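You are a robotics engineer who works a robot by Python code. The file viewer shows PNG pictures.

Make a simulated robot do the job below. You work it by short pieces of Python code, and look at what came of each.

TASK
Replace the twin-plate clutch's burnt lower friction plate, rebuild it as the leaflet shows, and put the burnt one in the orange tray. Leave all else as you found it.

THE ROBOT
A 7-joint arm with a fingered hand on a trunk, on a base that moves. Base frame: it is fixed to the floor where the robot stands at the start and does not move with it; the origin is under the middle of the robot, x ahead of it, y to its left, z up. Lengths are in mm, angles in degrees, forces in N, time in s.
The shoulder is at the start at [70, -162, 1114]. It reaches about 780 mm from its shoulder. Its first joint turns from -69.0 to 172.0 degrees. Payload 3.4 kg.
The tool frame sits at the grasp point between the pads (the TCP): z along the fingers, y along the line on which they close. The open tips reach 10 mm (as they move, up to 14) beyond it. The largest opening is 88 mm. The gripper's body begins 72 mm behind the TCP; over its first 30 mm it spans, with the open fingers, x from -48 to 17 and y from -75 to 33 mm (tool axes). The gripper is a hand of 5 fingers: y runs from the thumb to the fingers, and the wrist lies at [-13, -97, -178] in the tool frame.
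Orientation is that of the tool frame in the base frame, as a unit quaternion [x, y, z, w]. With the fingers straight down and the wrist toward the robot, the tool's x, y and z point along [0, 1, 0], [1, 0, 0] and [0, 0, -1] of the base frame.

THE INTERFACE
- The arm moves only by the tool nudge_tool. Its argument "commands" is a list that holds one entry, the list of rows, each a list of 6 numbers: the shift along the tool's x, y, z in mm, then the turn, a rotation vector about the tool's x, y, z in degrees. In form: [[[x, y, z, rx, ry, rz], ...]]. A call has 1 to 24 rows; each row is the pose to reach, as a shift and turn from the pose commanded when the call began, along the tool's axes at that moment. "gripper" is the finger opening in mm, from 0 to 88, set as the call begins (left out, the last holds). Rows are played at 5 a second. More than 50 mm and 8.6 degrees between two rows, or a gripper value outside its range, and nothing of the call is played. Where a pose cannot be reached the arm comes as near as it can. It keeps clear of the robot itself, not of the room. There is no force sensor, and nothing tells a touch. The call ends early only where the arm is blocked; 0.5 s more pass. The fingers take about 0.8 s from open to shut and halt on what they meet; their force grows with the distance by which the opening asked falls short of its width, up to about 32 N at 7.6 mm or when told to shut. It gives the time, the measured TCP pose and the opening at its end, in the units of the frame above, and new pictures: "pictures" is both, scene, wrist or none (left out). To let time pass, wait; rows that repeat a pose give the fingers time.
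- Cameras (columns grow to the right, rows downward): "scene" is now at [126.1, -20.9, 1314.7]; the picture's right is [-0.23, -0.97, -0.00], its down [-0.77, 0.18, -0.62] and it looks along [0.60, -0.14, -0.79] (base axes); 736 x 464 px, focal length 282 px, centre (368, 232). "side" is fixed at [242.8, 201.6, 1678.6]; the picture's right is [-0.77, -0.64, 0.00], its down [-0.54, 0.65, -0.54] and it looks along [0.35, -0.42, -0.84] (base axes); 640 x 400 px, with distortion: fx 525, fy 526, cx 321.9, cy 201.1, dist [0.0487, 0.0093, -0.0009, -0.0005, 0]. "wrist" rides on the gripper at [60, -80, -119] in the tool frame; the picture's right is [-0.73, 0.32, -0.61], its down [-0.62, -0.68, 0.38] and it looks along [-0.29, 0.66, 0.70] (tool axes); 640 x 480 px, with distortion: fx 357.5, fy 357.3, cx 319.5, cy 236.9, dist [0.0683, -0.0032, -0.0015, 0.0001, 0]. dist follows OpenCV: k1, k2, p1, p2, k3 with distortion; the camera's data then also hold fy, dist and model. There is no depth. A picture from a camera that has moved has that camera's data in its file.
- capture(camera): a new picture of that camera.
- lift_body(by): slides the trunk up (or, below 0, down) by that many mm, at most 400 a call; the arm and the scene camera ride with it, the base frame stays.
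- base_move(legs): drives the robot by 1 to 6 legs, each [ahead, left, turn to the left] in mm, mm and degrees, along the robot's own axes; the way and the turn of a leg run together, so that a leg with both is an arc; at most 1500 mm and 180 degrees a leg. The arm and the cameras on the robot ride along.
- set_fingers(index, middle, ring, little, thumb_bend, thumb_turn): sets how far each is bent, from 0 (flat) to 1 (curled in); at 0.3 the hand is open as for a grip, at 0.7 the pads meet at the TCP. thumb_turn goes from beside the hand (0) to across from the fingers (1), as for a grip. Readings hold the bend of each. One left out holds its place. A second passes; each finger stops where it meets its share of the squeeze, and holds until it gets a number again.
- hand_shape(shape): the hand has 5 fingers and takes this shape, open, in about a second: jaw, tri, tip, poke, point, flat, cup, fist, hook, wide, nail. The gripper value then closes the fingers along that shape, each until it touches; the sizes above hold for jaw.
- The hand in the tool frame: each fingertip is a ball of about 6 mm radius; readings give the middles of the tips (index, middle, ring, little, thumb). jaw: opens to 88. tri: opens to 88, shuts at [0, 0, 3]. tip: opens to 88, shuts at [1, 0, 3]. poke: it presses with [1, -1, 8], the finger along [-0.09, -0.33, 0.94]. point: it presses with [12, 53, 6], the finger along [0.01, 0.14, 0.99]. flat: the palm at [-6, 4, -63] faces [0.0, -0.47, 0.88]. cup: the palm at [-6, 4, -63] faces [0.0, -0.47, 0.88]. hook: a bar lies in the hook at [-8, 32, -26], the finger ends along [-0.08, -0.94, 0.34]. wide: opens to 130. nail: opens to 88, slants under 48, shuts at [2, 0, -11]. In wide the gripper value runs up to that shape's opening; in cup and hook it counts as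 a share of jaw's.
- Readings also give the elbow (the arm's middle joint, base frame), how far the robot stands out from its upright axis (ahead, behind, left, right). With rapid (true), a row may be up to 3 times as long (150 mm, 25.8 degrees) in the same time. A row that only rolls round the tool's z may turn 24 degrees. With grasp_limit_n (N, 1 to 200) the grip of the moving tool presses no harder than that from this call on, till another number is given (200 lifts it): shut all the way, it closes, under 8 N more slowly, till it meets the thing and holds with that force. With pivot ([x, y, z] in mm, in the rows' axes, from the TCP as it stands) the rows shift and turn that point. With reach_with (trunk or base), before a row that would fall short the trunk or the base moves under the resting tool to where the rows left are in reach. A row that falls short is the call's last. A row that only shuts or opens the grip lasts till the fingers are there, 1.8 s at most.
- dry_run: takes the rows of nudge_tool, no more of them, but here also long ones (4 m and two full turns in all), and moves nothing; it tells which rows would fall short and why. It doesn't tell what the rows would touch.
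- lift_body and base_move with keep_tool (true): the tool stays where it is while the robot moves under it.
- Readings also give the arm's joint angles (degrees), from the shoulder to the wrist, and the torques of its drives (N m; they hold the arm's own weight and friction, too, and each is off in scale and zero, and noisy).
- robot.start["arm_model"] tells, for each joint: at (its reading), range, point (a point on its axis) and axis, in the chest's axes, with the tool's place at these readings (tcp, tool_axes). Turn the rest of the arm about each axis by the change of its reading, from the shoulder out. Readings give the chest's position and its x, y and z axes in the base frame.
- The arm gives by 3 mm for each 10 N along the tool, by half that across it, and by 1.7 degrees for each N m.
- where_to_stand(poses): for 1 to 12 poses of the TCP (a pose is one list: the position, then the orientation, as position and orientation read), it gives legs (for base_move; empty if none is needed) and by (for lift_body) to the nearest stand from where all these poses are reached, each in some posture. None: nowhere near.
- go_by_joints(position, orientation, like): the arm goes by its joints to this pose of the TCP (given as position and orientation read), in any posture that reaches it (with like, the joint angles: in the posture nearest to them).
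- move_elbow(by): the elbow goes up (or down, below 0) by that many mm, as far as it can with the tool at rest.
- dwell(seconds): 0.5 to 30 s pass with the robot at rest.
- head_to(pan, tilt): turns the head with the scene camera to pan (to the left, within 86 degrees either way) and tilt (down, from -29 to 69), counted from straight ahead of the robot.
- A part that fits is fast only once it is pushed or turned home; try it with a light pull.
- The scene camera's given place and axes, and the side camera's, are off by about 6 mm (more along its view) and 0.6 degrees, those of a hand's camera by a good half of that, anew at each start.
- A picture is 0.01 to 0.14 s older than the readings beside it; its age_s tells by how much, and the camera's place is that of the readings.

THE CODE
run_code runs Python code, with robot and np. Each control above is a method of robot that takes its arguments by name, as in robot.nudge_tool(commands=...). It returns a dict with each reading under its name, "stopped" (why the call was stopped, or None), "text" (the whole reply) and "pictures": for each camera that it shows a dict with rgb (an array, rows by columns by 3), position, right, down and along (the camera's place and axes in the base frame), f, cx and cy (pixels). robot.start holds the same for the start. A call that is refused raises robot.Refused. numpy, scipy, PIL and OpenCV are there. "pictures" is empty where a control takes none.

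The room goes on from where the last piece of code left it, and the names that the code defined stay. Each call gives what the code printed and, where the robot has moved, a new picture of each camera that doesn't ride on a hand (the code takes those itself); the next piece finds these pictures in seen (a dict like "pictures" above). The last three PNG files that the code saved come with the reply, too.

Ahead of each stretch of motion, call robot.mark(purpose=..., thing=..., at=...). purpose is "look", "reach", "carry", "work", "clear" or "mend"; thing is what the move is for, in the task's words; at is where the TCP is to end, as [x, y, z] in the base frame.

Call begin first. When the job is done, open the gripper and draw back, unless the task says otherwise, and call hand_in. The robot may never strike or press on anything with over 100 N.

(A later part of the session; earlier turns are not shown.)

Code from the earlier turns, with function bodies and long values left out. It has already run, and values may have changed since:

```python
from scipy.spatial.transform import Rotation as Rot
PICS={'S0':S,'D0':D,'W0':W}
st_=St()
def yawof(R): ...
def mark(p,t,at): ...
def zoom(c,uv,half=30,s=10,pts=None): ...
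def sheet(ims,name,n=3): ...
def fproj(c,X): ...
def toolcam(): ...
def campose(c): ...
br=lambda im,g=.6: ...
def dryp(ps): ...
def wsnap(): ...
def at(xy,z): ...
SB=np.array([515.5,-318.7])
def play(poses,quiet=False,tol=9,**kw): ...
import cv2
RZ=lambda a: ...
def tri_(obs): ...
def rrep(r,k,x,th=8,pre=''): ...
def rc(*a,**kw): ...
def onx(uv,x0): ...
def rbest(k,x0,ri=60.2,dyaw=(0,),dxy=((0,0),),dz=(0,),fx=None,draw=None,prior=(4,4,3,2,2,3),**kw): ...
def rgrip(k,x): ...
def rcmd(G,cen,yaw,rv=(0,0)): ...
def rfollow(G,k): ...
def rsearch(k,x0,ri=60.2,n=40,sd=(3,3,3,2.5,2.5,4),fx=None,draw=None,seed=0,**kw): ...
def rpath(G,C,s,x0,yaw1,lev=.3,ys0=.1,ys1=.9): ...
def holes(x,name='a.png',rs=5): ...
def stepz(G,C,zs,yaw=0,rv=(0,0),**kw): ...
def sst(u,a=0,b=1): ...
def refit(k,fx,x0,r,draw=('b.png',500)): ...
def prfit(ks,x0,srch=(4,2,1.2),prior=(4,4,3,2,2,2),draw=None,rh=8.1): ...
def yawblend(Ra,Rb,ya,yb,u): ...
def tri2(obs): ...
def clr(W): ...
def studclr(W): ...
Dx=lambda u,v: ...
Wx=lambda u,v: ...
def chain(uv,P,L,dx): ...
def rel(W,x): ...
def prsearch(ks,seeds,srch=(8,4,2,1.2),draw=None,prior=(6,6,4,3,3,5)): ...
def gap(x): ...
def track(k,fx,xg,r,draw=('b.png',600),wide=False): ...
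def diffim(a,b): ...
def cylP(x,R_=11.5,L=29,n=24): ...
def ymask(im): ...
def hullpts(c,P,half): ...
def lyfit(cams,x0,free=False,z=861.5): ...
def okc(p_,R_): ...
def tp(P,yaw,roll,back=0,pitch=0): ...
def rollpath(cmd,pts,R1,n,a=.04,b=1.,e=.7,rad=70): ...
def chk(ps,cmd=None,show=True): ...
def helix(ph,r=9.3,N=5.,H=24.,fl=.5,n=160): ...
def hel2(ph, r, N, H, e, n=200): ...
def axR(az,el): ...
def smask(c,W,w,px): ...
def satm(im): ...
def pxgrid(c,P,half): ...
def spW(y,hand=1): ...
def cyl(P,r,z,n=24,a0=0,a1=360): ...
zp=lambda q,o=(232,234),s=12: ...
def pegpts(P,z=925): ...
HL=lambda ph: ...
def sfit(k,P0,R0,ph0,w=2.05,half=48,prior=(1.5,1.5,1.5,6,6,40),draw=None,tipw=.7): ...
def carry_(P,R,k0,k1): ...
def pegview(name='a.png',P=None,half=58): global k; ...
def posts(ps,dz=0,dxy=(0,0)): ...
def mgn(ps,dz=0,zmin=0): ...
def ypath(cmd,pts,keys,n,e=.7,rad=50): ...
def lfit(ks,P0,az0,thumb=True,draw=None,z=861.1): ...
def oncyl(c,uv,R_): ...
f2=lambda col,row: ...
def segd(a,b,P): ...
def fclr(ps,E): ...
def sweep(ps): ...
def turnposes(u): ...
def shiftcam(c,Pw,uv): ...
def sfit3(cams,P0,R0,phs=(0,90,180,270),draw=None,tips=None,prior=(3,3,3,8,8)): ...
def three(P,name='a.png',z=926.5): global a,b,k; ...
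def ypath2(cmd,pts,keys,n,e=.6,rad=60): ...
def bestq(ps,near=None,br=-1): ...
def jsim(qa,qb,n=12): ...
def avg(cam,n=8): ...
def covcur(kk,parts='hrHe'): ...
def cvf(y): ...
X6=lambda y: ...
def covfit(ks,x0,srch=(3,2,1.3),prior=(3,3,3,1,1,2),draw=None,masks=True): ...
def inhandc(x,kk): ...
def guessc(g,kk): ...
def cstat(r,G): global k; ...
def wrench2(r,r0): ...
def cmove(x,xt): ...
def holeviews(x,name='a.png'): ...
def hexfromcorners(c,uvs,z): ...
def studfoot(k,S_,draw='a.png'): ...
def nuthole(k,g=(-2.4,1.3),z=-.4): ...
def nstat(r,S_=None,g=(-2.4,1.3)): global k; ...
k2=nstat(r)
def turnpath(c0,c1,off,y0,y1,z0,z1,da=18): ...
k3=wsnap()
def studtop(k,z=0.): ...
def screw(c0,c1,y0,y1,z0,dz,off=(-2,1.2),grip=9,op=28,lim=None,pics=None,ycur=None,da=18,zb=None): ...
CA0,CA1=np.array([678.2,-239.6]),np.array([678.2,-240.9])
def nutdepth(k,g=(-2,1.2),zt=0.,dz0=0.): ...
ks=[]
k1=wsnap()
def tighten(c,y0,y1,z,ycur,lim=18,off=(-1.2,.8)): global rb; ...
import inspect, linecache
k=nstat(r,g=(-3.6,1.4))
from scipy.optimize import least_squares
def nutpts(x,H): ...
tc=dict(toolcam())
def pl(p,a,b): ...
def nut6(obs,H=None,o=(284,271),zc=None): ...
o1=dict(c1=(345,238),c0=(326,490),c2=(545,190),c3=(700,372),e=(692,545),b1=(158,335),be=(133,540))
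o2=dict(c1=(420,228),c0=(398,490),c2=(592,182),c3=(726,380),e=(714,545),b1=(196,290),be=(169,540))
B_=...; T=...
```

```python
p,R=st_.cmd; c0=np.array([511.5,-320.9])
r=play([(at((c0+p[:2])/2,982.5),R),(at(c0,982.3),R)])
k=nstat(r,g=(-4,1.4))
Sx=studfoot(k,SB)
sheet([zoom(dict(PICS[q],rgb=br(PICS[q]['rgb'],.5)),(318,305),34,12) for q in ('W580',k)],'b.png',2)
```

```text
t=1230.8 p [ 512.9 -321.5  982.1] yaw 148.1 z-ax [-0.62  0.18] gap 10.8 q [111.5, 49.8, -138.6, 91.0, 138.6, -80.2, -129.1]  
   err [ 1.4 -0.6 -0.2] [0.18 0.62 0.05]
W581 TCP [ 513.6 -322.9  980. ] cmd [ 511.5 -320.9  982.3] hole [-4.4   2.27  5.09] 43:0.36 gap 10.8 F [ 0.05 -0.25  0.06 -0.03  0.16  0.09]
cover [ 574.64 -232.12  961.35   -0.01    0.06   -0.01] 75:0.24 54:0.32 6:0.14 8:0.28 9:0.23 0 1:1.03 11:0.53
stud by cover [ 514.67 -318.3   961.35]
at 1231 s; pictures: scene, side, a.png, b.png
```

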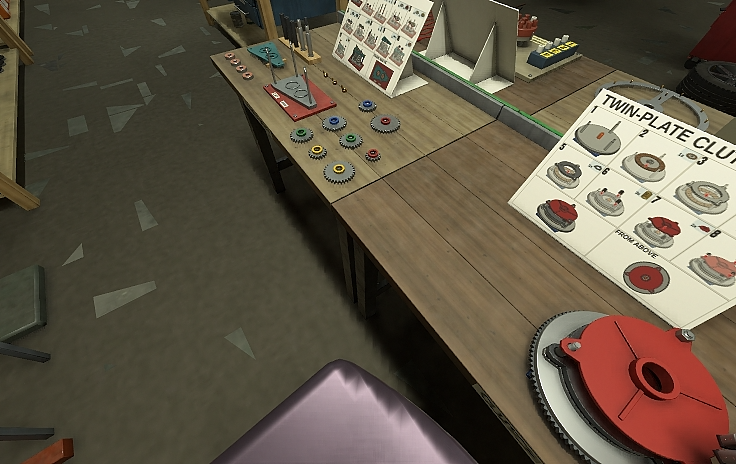

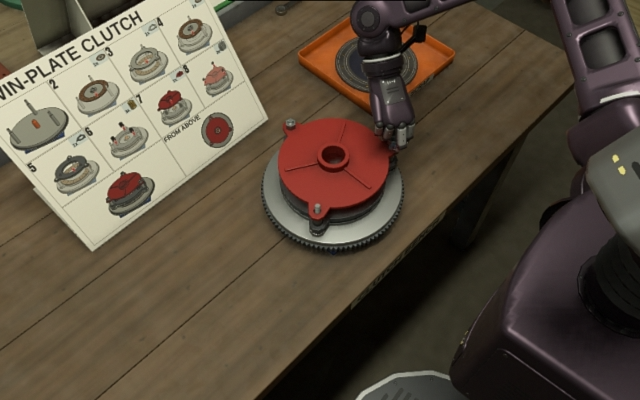

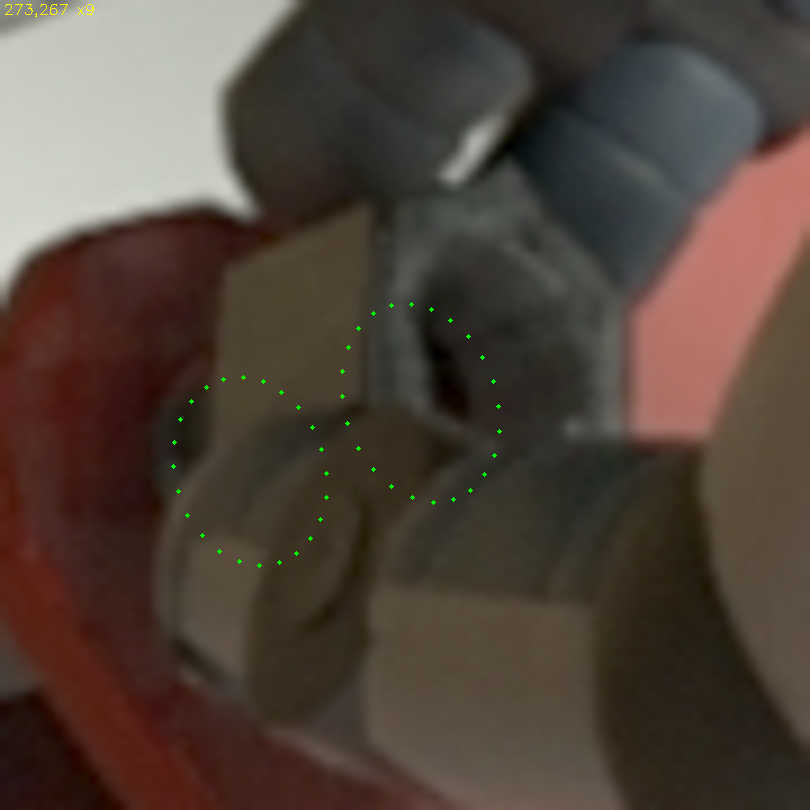

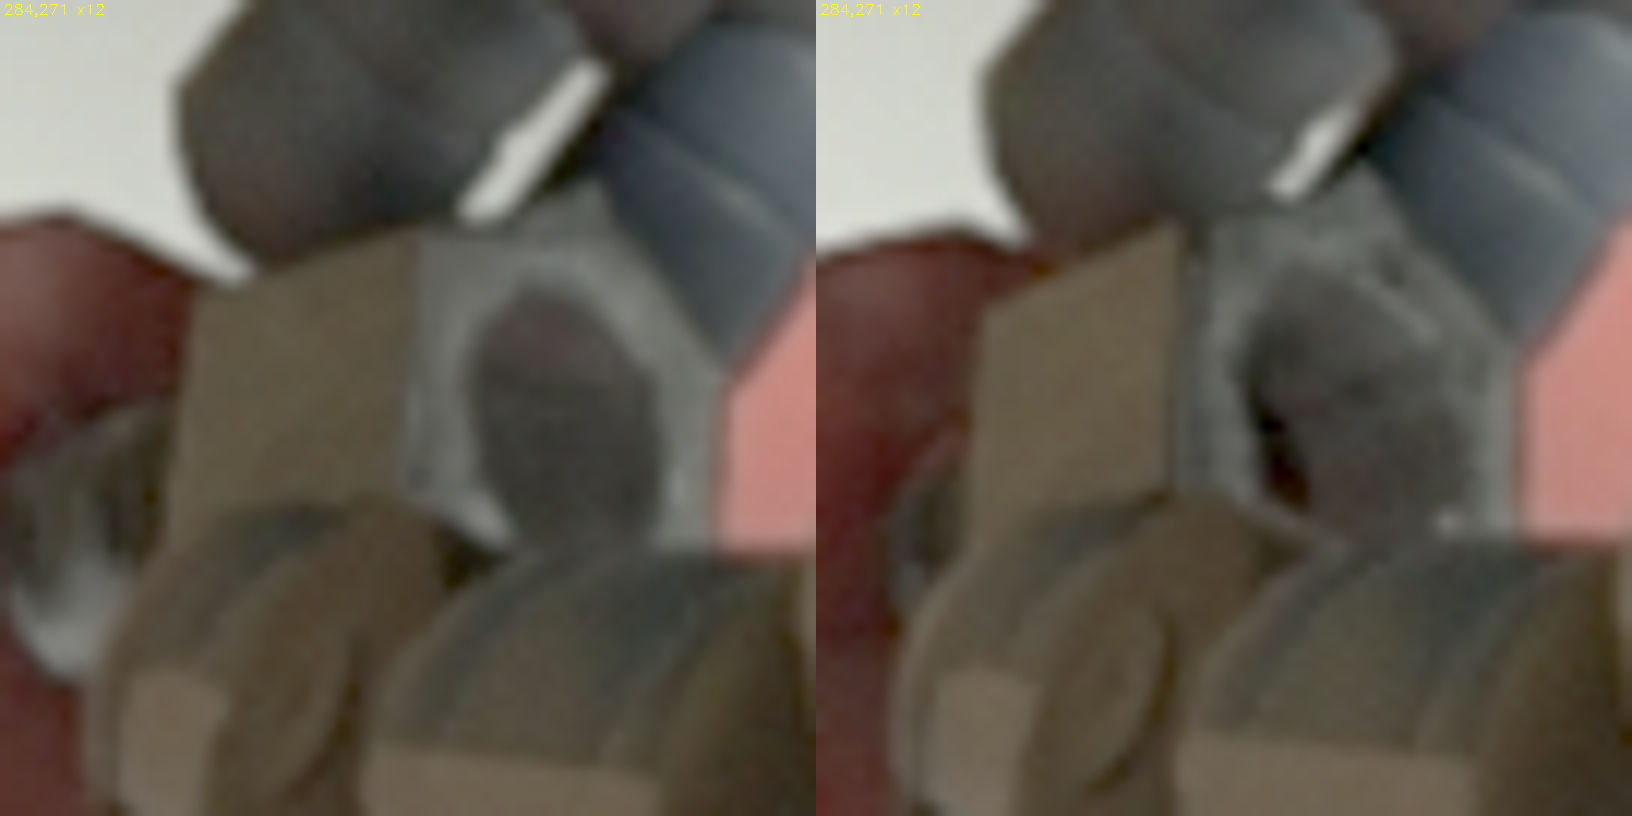

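```python
print(CA0,CA1); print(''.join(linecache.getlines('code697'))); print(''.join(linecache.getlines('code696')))
p,R=st_.cmd; c0=np.array([511.8,-320.7])
r=play([(at(c0,980.3),R),(at(c0,978.3),R)])
k=nstat(r,g=(-4,1.4)); print(nutdepth(k,g=(-4,1.4),zt=-1.3,dz0=2))
sheet([zoom(dict(PICS[q],rgb=br(PICS[q]['rgb'],.5)),(318,305),34,12) for q in ('W581',k)],'b.png',2)
```

```text
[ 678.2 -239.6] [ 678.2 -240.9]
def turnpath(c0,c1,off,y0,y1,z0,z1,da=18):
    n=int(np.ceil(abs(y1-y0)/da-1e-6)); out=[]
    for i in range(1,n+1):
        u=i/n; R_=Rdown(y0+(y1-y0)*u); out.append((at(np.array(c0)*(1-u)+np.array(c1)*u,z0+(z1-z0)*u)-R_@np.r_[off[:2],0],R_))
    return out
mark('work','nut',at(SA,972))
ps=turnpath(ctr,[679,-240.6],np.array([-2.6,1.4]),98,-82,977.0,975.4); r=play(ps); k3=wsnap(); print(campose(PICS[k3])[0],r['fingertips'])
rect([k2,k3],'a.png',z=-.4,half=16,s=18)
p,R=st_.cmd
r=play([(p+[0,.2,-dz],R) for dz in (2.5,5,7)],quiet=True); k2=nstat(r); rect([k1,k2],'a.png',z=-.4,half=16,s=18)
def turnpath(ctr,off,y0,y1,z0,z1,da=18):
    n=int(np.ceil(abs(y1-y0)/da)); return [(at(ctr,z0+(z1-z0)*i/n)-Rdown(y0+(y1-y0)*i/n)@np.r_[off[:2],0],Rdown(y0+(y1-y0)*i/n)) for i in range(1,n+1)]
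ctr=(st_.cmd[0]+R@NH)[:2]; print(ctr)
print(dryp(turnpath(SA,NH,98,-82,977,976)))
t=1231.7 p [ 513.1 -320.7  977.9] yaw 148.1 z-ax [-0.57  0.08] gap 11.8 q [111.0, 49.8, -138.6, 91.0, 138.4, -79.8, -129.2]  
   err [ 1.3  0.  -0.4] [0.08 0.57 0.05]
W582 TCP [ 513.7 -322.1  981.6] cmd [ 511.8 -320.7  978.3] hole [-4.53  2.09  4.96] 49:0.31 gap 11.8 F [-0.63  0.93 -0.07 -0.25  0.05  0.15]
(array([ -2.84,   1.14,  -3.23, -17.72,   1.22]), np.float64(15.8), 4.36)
at 1232 s; pictures: scene, side, b.png
```

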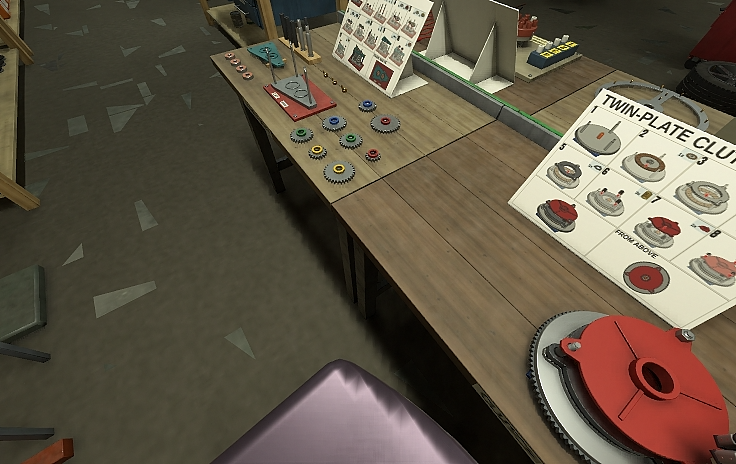

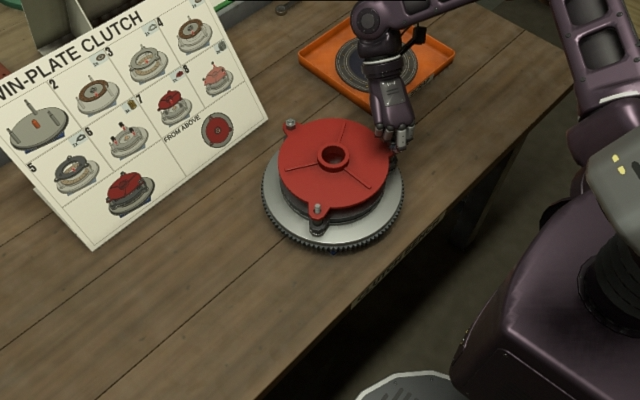

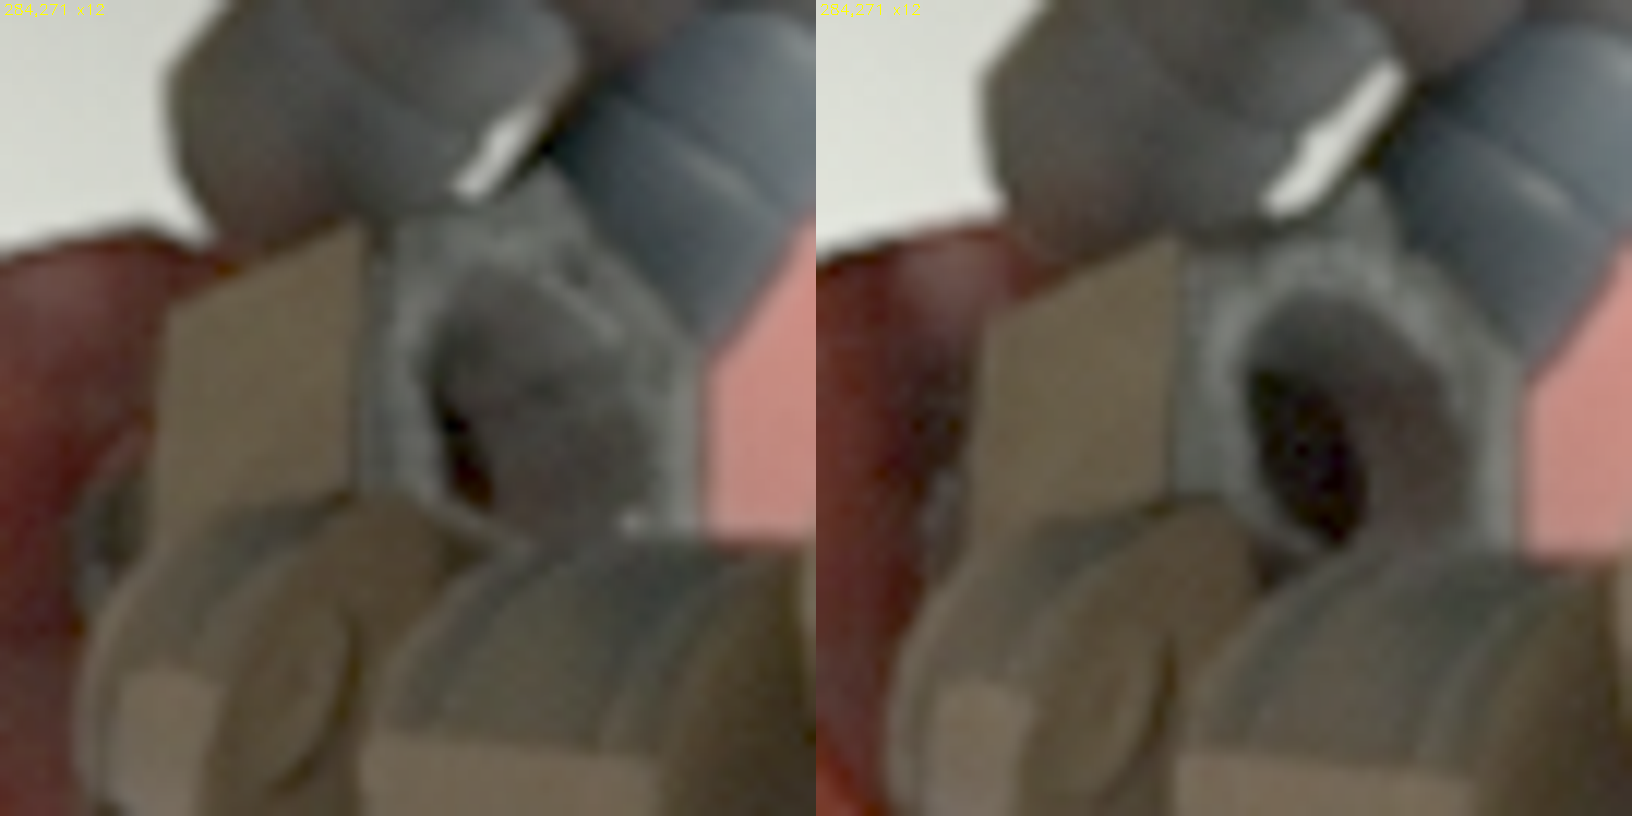

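```python
print(k1,k2,k3,ks)
for q in (k1,k2,k3,k): print(q,np.round(PICS[q]['cmd'][0],1),np.round(PICS[q]['tp'],1),np.round(campose(PICS[q])[0],1))
sheet([studtop(q,z=-.4) for q in (k1,k2,k3,ks[0],ks[1],'W581',k)],'a.png',4)
```

```text
W568 W554 W555 ['W566', 'W567']
W568 [ 680.  -239.4  972. ] [ 682.3 -240.8  970.9] [ 681.3 -240.1  971.3]
W554 [ 675.8 -241.   977.2] [ 676.5 -241.1  976.7] [ 676.  -242.   975.3]
W555 [ 681.4 -238.9  975.4] [ 682.3 -239.3  975.1] [ 682.9 -239.1  974.5]
W582 [ 511.8 -320.7  978.3] [ 513.1 -320.7  977.9] [ 512.8 -321.4  979.6]
at 1232 s; pictures: a.png
```

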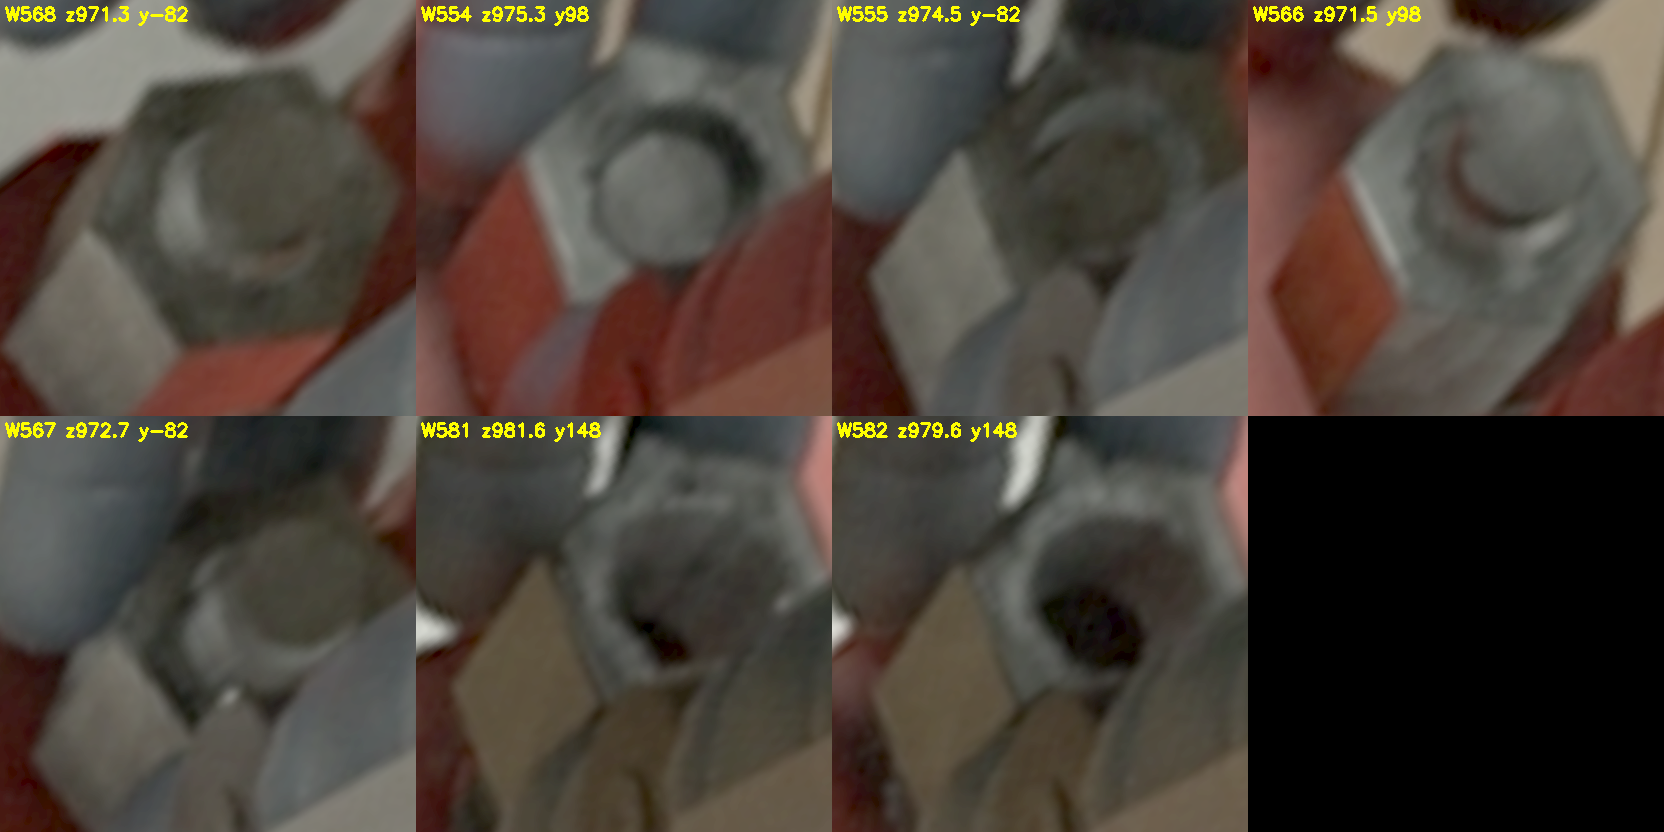

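```python
p,R=st_.cmd; c0=np.array([511.8,-320.7])
r=play([(at(c0,976.5),R),(at(c0,975.0),R)])
k=nstat(r,g=(-4,1.4))
sheet([studtop(q,z=-.4) for q in ('W554','W582',k)],'a.png',3)
# earlier pictures over stud B: true minus commanded
for q,c in PICS.items():
    if q[0]=='W' and 'cmd' in c and np.linalg.norm(c['cmd'][0][:2]-SB)<12 and 960<c['cmd'][0][2]<1000 and c['cmd'][1][2,2]<-.99:
        print(q,round(yawof(c['tR'])),np.round(c['cmd'][0],1),np.round(campose(c)[0]-c['cmd'][0],1))
```

```text
t=1232.6 p [ 513.7 -321.4  975.1] yaw 148.1 z-ax [-0.62  0.18] gap 10.7 q [110.4, 49.7, -138.5, 90.7, 138.3, -79.5, -129.4]  
   err [ 1.9 -0.7  0.1] [0.18 0.62 0.05]
W583 TCP [ 513.4 -322.8  973.8] cmd [ 511.8 -320.7  975. ] hole [-4.47  1.68  5.06] 47:0.33 gap 10.7 F [ 1.28 -0.31 -0.67 -0.13  0.41  0.23]
W54 26 [ 514.9 -318.7  990. ] [-0.5 -0.8  0.6]
W55 26 [ 515.3 -317.9  971. ] [-0.4 -0.  -0.7]
W56 156 [ 515.3 -317.9  971.6] [-1.7  0.3 -0.1]
W57 -54 [ 515.3 -317.9  971.4] [1.  0.1 0.4]
W58 156 [ 515.3 -317.9  972.3] [-0.6 -2.1 -0.3]
W59 -52 [ 515.3 -318.3  972.6] [0.7 1.2 0.8]
W60 154 [ 515.3 -318.3  973.6] [-0.5 -1.1 -1.1]
W61 -52 [ 515.3 -318.3  973.5] [ 0.9  1.5 -0.9]
W62 154 [ 515.3 -318.3  974.5] [-1.1 -1.4 -1.3]
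W63 -52 [ 515.3 -318.3  974.4] [-0.3  0.9  0.2]
W64 154 [ 515.3 -318.3  975.4] [0.1 1.1 0. ]
W65 -52 [ 515.3 -318.3  975.3] [-0.3  1.6 -0.9]
W66 140 [ 515.3 -318.3  976.8] [-0.1 -1.9 -1.4]
W67 140 [ 515.3 -318.3  980. ] [-0.1 -1.9 -1.9]
W577 148 [ 514.9 -321.9  993.2] [-0.8 -2.6 -1.2]
W578 148 [ 513.3 -317.9  989.2] [ 0.7 -1.6  0.2]
W579 148 [ 512.7 -318.3  982.2] [ 1.1 -1.8  2. ]
W580 148 [ 512.7 -318.3  982.2] [ 1.1 -1.8  2. ]
W581 148 [ 511.5 -320.9  982.3] [ 1.5 -1.7 -0.7]
W582 148 [ 511.8 -320.7  978.3] [ 1.  -0.7  1.3]
W583 148 [ 511.8 -320.7  975. ] [ 0.6 -1.2  0.5]
at 1233 s; pictures: scene, side, a.png
```

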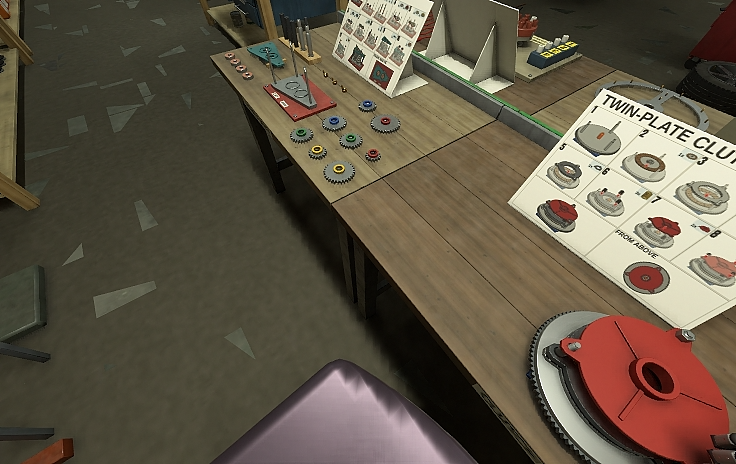

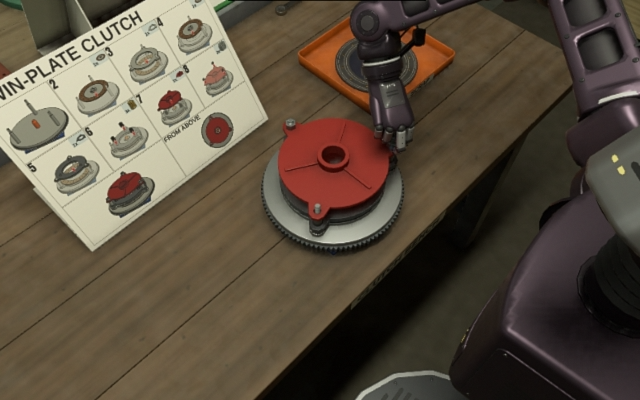

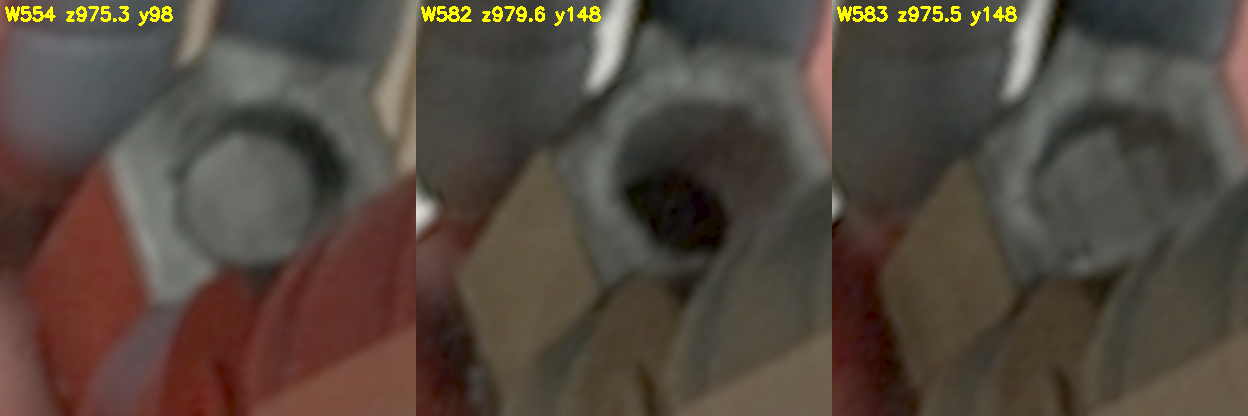

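```python
mark('work','second nut',at(SB,971))
off=np.array([-4.2,1.6]); CB0=(st_.cmd[0]+st_.cmd[1]@np.r_[off,0])[:2]; CB1=np.array([514.0,-318.6]); print(CB0)
ps=turnpath(CB0,CB1,off,148,-32,975.0,973.8); r=play(ps); k3=wsnap(); print(campose(PICS[k3])[0],r['fingertips'])
print(nutdepth(k3,g=(-4,1.4),zt=-1.,dz0=1)); print(nuthole(k3,(-4,1.4)))
sheet([studtop(q,z=-.4) for q in (k,k3)],'a.png',2)
```

```text
[ 512.67 -316.29]
t=1235.3 p [ 515.  -313.8  974.1] yaw -31.8 z-ax [-0.32  0.34] gap 9.6 q [112.0, 62.2, -135.7, 139.6, 41.3, -80.6, 118.7]  
   err [0.13 0.39 0.3 ] [0.35 0.32 0.15]
[ 514.87 -314.42  974.34] [[6.5, 8.0, 3.1], [-8.0, 12.9, 2.1], [-20.5, -2.8, -54.6], [-30.6, -4.6, -59.3], [-0.3, -11.1, 2.1]]
(array([-5.03,  2.1 , -0.57, 30.99,  0.34]), np.float64(27.2), 3.65)
(array([-4.17,  1.66,  4.76]), '44:0.28')
at 1235 s; pictures: scene, side, a.png
```

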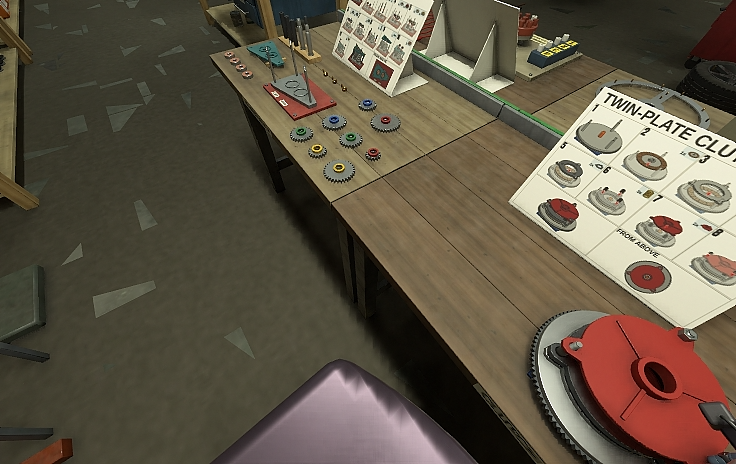

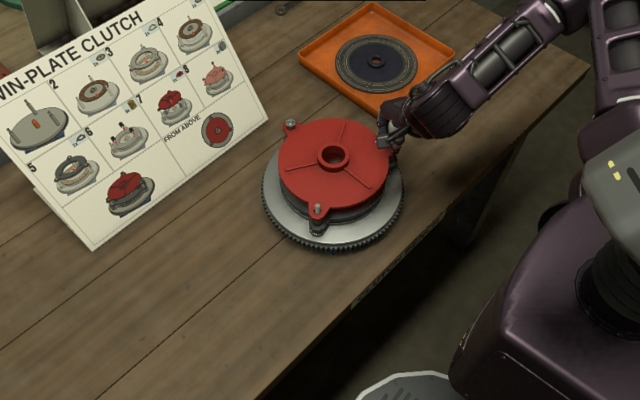

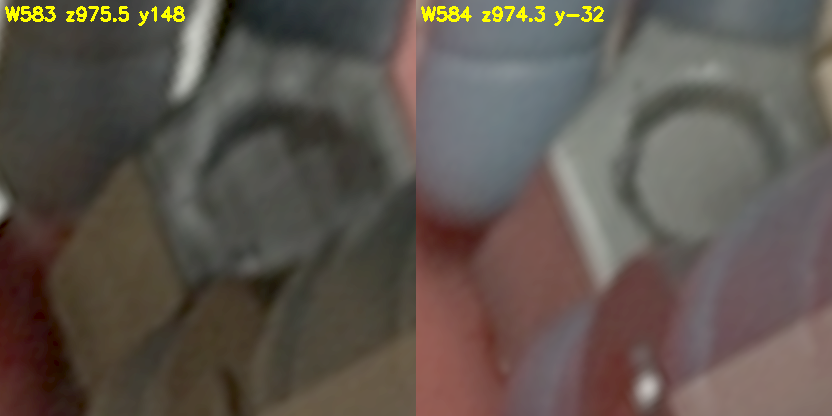

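```python
ks=[]
for z0 in (974.6,973.9,973.2): r=screw(CB0,CB1,148,-32,z0,.8,pics=ks)
for q in ks: print(q,nutdepth(q,dz0=-.5))
sheet([studtop(q,z=-.4) for q in ks],'a.png',3)
```

```text
stroke z 974.6 gap 11.8 11.3 err [ 0.2 -0.8  0.3] yaw -31.8 t 1243.2
stroke z 973.9 gap 12.7 12.4 err [1.5 1.4 0.2] yaw -32.1 t 1251.3
stroke z 973.2 gap 14.0 13.2 err [ 0.2 -0.4  1.1] yaw -32.2 t 1259.1
W585 (array([-2.69,  1.89,  0.72, 39.98,  0.38]), np.float64(18.1), 1.81)
W586 (array([ -1.57,   0.52,  -1.13, -13.63,  -1.06]), np.float64(11.8), 3.86)
W587 (array([-3.39,  1.82,  1.48, 26.86,  1.33]), np.float64(31.1), 3.15)
W588 (array([ -1.73,   1.13,  -1.72, -16.15,  -0.22]), np.float64(14.0), 4.58)
W589 (array([-3.32,  2.03,  0.98, 46.83,  1.68]), np.float64(11.2), 1.96)
W590 (array([-2.2 ,  0.19, -1.02, 48.14, -1.54]), np.float64(9.7), 4.44)
at 1259 s; pictures: scene, side, a.png
```

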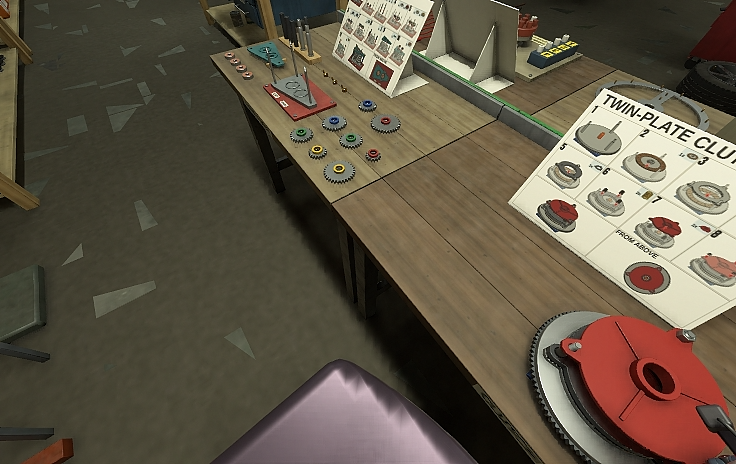

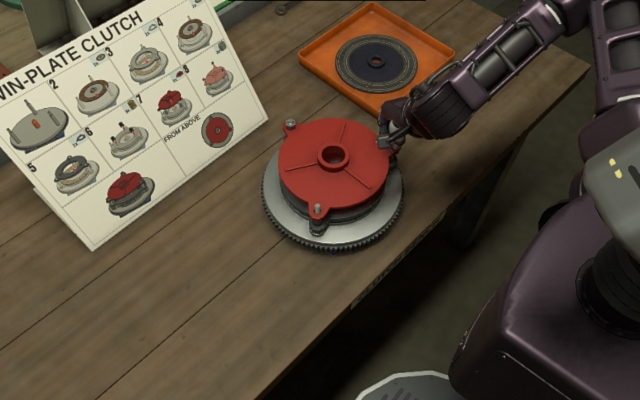

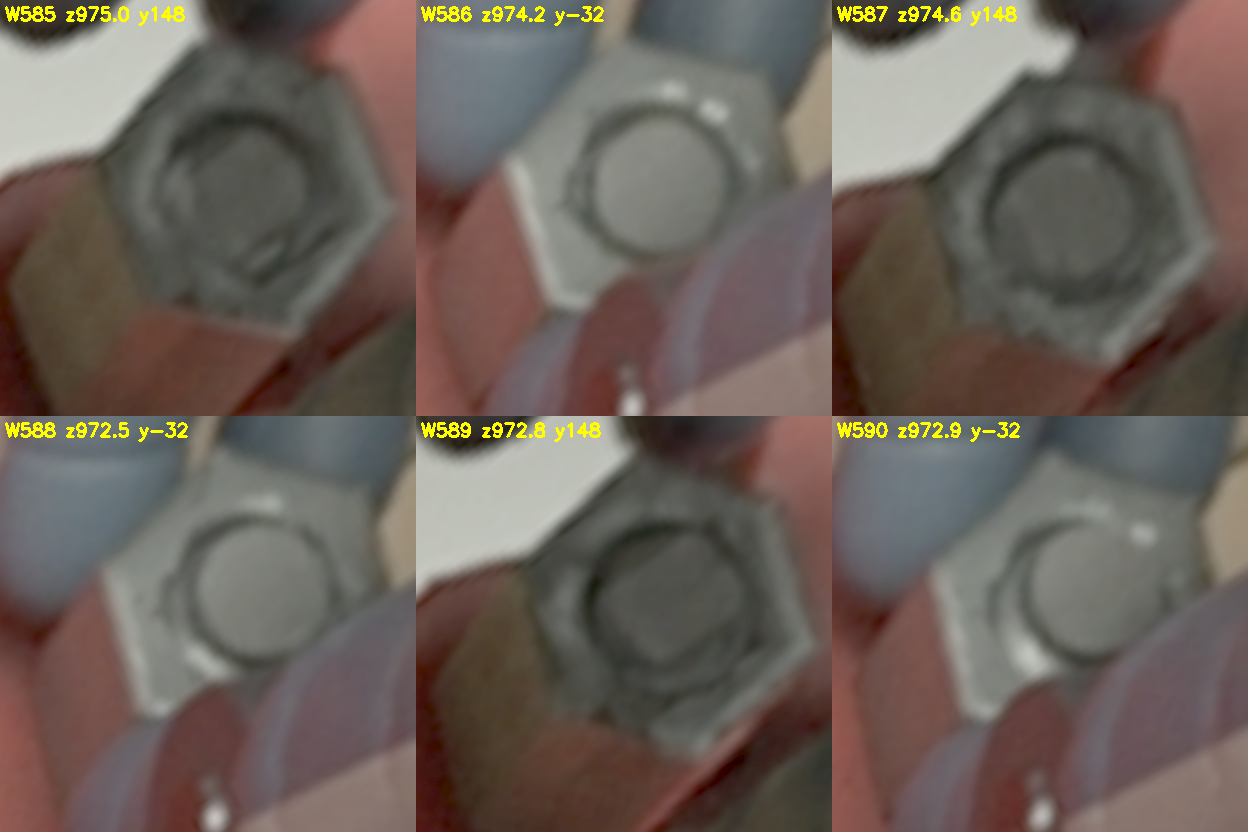

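```python
ks=[]
for z0 in (972.5,971.8): r=screw(CB0,CB1,148,-32,z0,.8,pics=ks)
for q in ks: print(q,nutdepth(q,dz0=-2))
sheet([studtop(q,z=-.4) for q in ks],'a.png',4)
```

```text
stroke z 972.5 gap 12.8 12.8 err [ 1.3 -0.2  0. ] yaw -32.2 t 1266.9
stroke z 971.8 gap 14.0 13.1 err [0.7 1.1 0.1] yaw -32.1 t 1275.0
W591 (array([-1.65,  1.61, -1.59, 45.64, -2.37]), np.float64(12.4), 2.47)
W592 (array([ -1.84,   0.01,  -1.87, -14.65,  -3.12]), np.float64(12.4), 3.42)
W593 (array([-2.81,  1.18,  0.2 , 44.09, -2.93]), np.float64(13.9), 1.99)
W594 (array([-2.3 ,  1.65, -0.52, 28.87, -1.99]), np.float64(29.0), 3.94)
at 1275 s; pictures: scene, side, a.png
```

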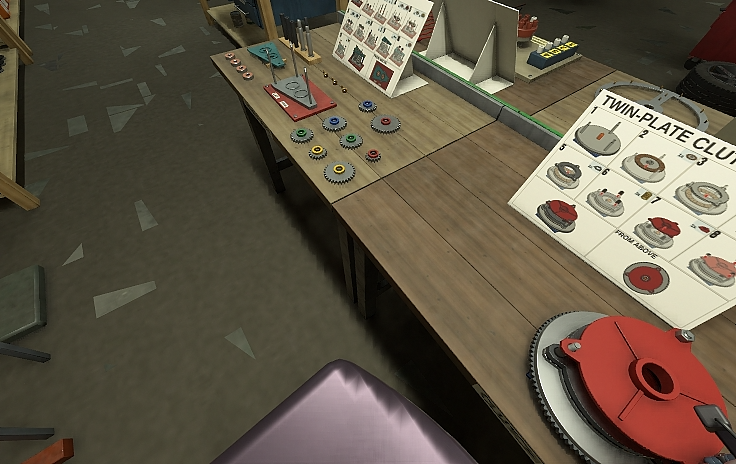

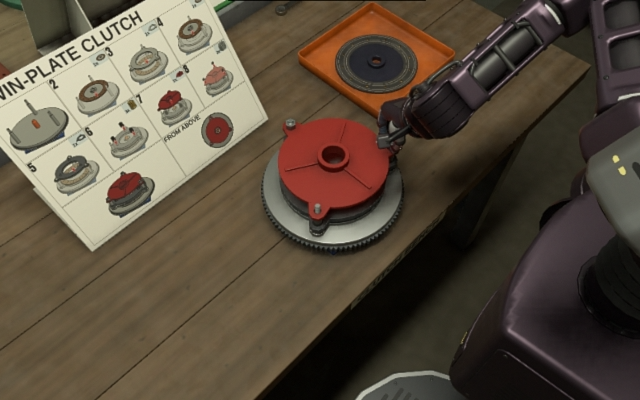

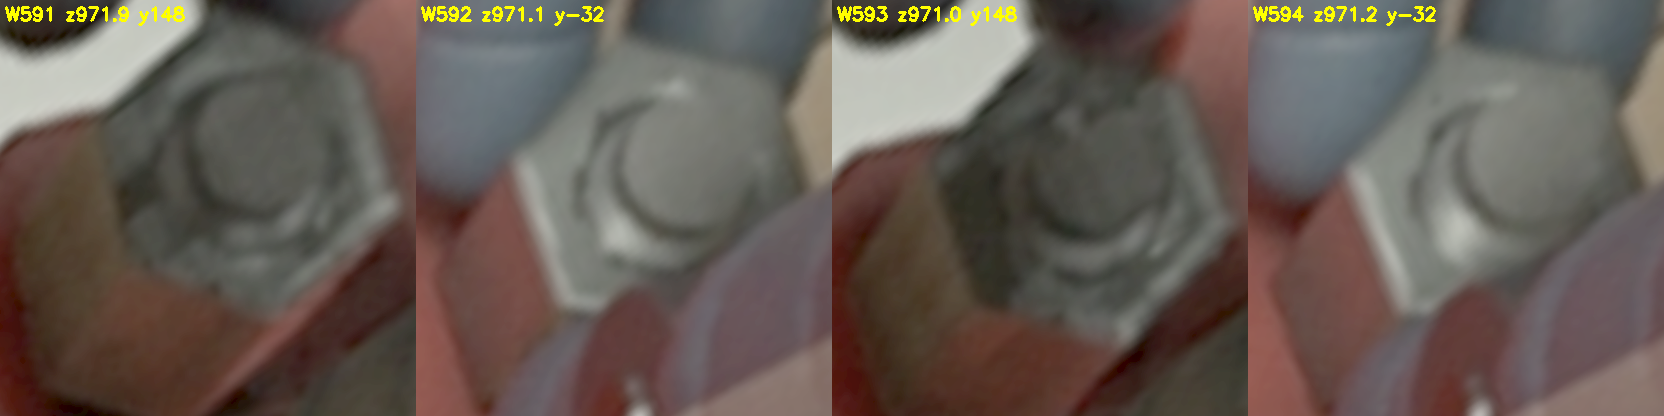

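```python
ks=[]
r=screw(CB0,CB1,148,-32,971.3,.4,pics=ks)
for q in ks: print(q,nutdepth(q,dz0=-2.5))
sheet([studtop(q,z=-.4) for q in ['W593','W594']+ks],'a.png',4)
```

```text
stroke z 971.3 gap 14.6 11.0 err [1.8 1.2 1.1] yaw -32.1 t 1283.1
W595 (array([ -1.84,   1.37,   0.29, -19.22,  -3.39]), np.float64(17.4), 1.55)
W596 (array([-3.08,  1.02, -0.5 , 14.82, -2.16]), np.float64(43.1), 3.63)
at 1283 s; pictures: scene, side, a.png
```

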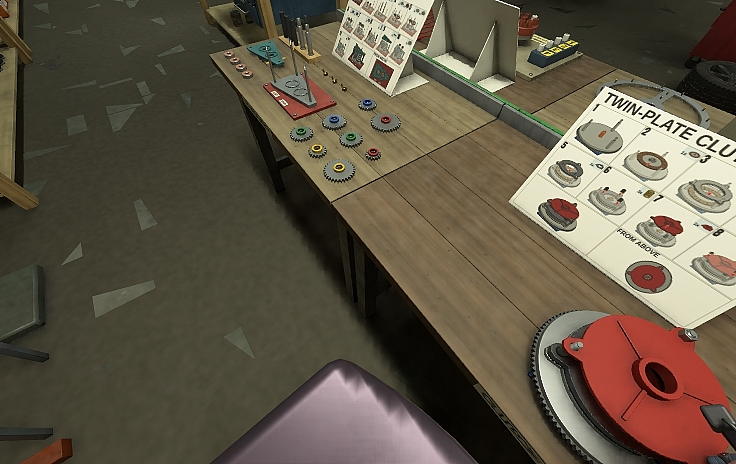

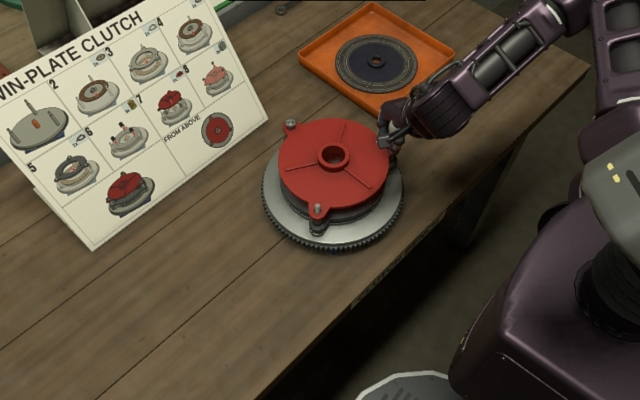

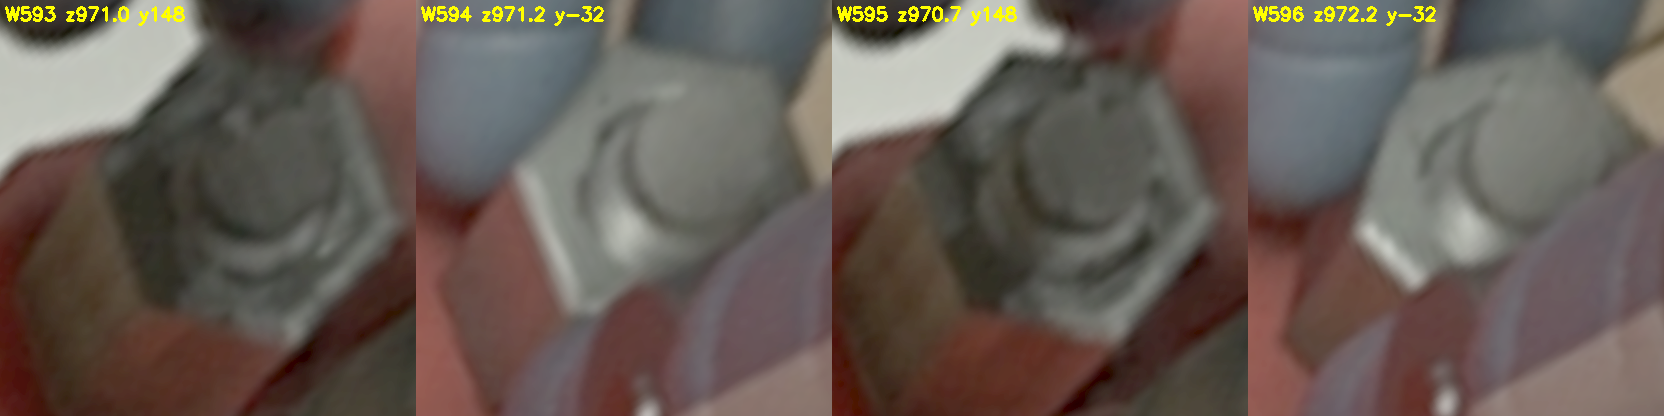

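```python
cB=np.array([513.6,-318.9])
print(dryp(turnpath(cB,cB,np.array([-1.2,.8]),-3,-43,971,971,20)))
play([st_.cmd],gripper=28,quiet=True); kq=wsnap(); nd=nutdepth(kq,dz0=-2.8,zt=-.5); print(nd)
y0=(nd[1]-90+44+30)%60-30; print('y0',y0)
cv2.imwrite('b.png',studtop(kq)[...,::-1])
```

```text
every row is in reach
fingertips at the last pose, as now bent (base frame): [[527.0, -318.0, 968.0], [520.0, -333.0, 968.0], [497.0, -330.0, 1022.0], [489.0, -337.0, 1027.0], [507.0, -308.0, 968.0]]
(array([-0.65,  0.7 , -1.7 , 16.04, -3.55]), np.float64(41.9), 2.15)
y0 -4.100000000000001
at 1284 s; pictures: scene, side, b.png
```

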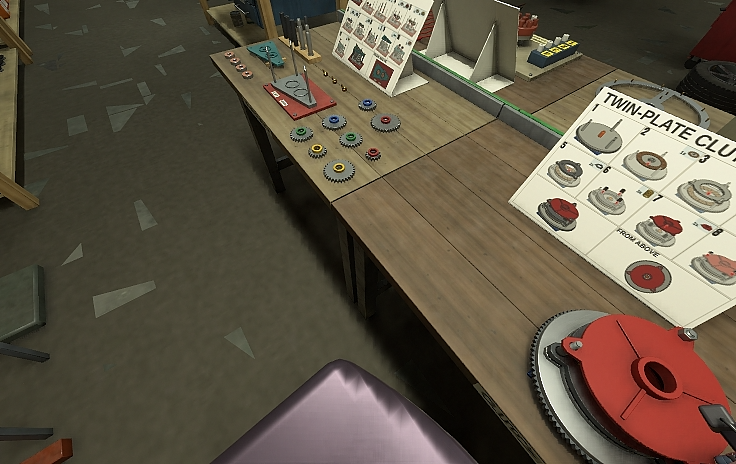

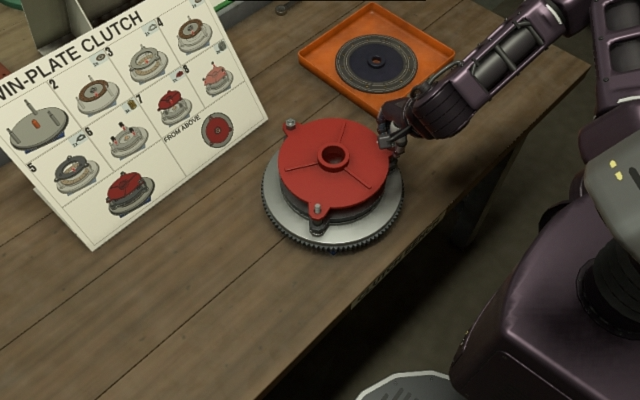

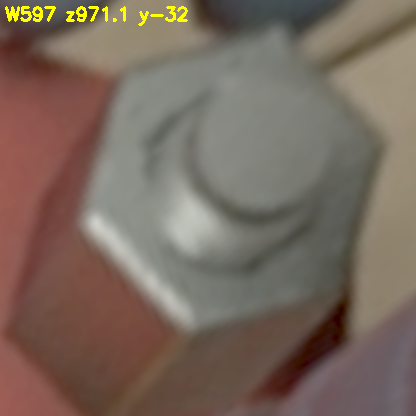

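```python
tighten(cB,-4,-44,970.9,-32)
```

```text
turned: yaw -44.1 gap 10.0 F [ 0.33 -4.57  2.45  0.02  0.26 -0.14]
pull: err [-1.1 -3.8 -2.5] F [ 2.17  8.22  1.   -0.38 -0.05 -0.27]
W598 (array([ 0.56, -0.08, -2.17, 43.81, -1.99]), np.float64(42.2), 1.79)
W601 (array([ 0.41,  0.17,  0.67, 12.37, -3.11]), np.float64(33.8), 1.57)
at 1291 s; pictures: scene, side, a.png
```

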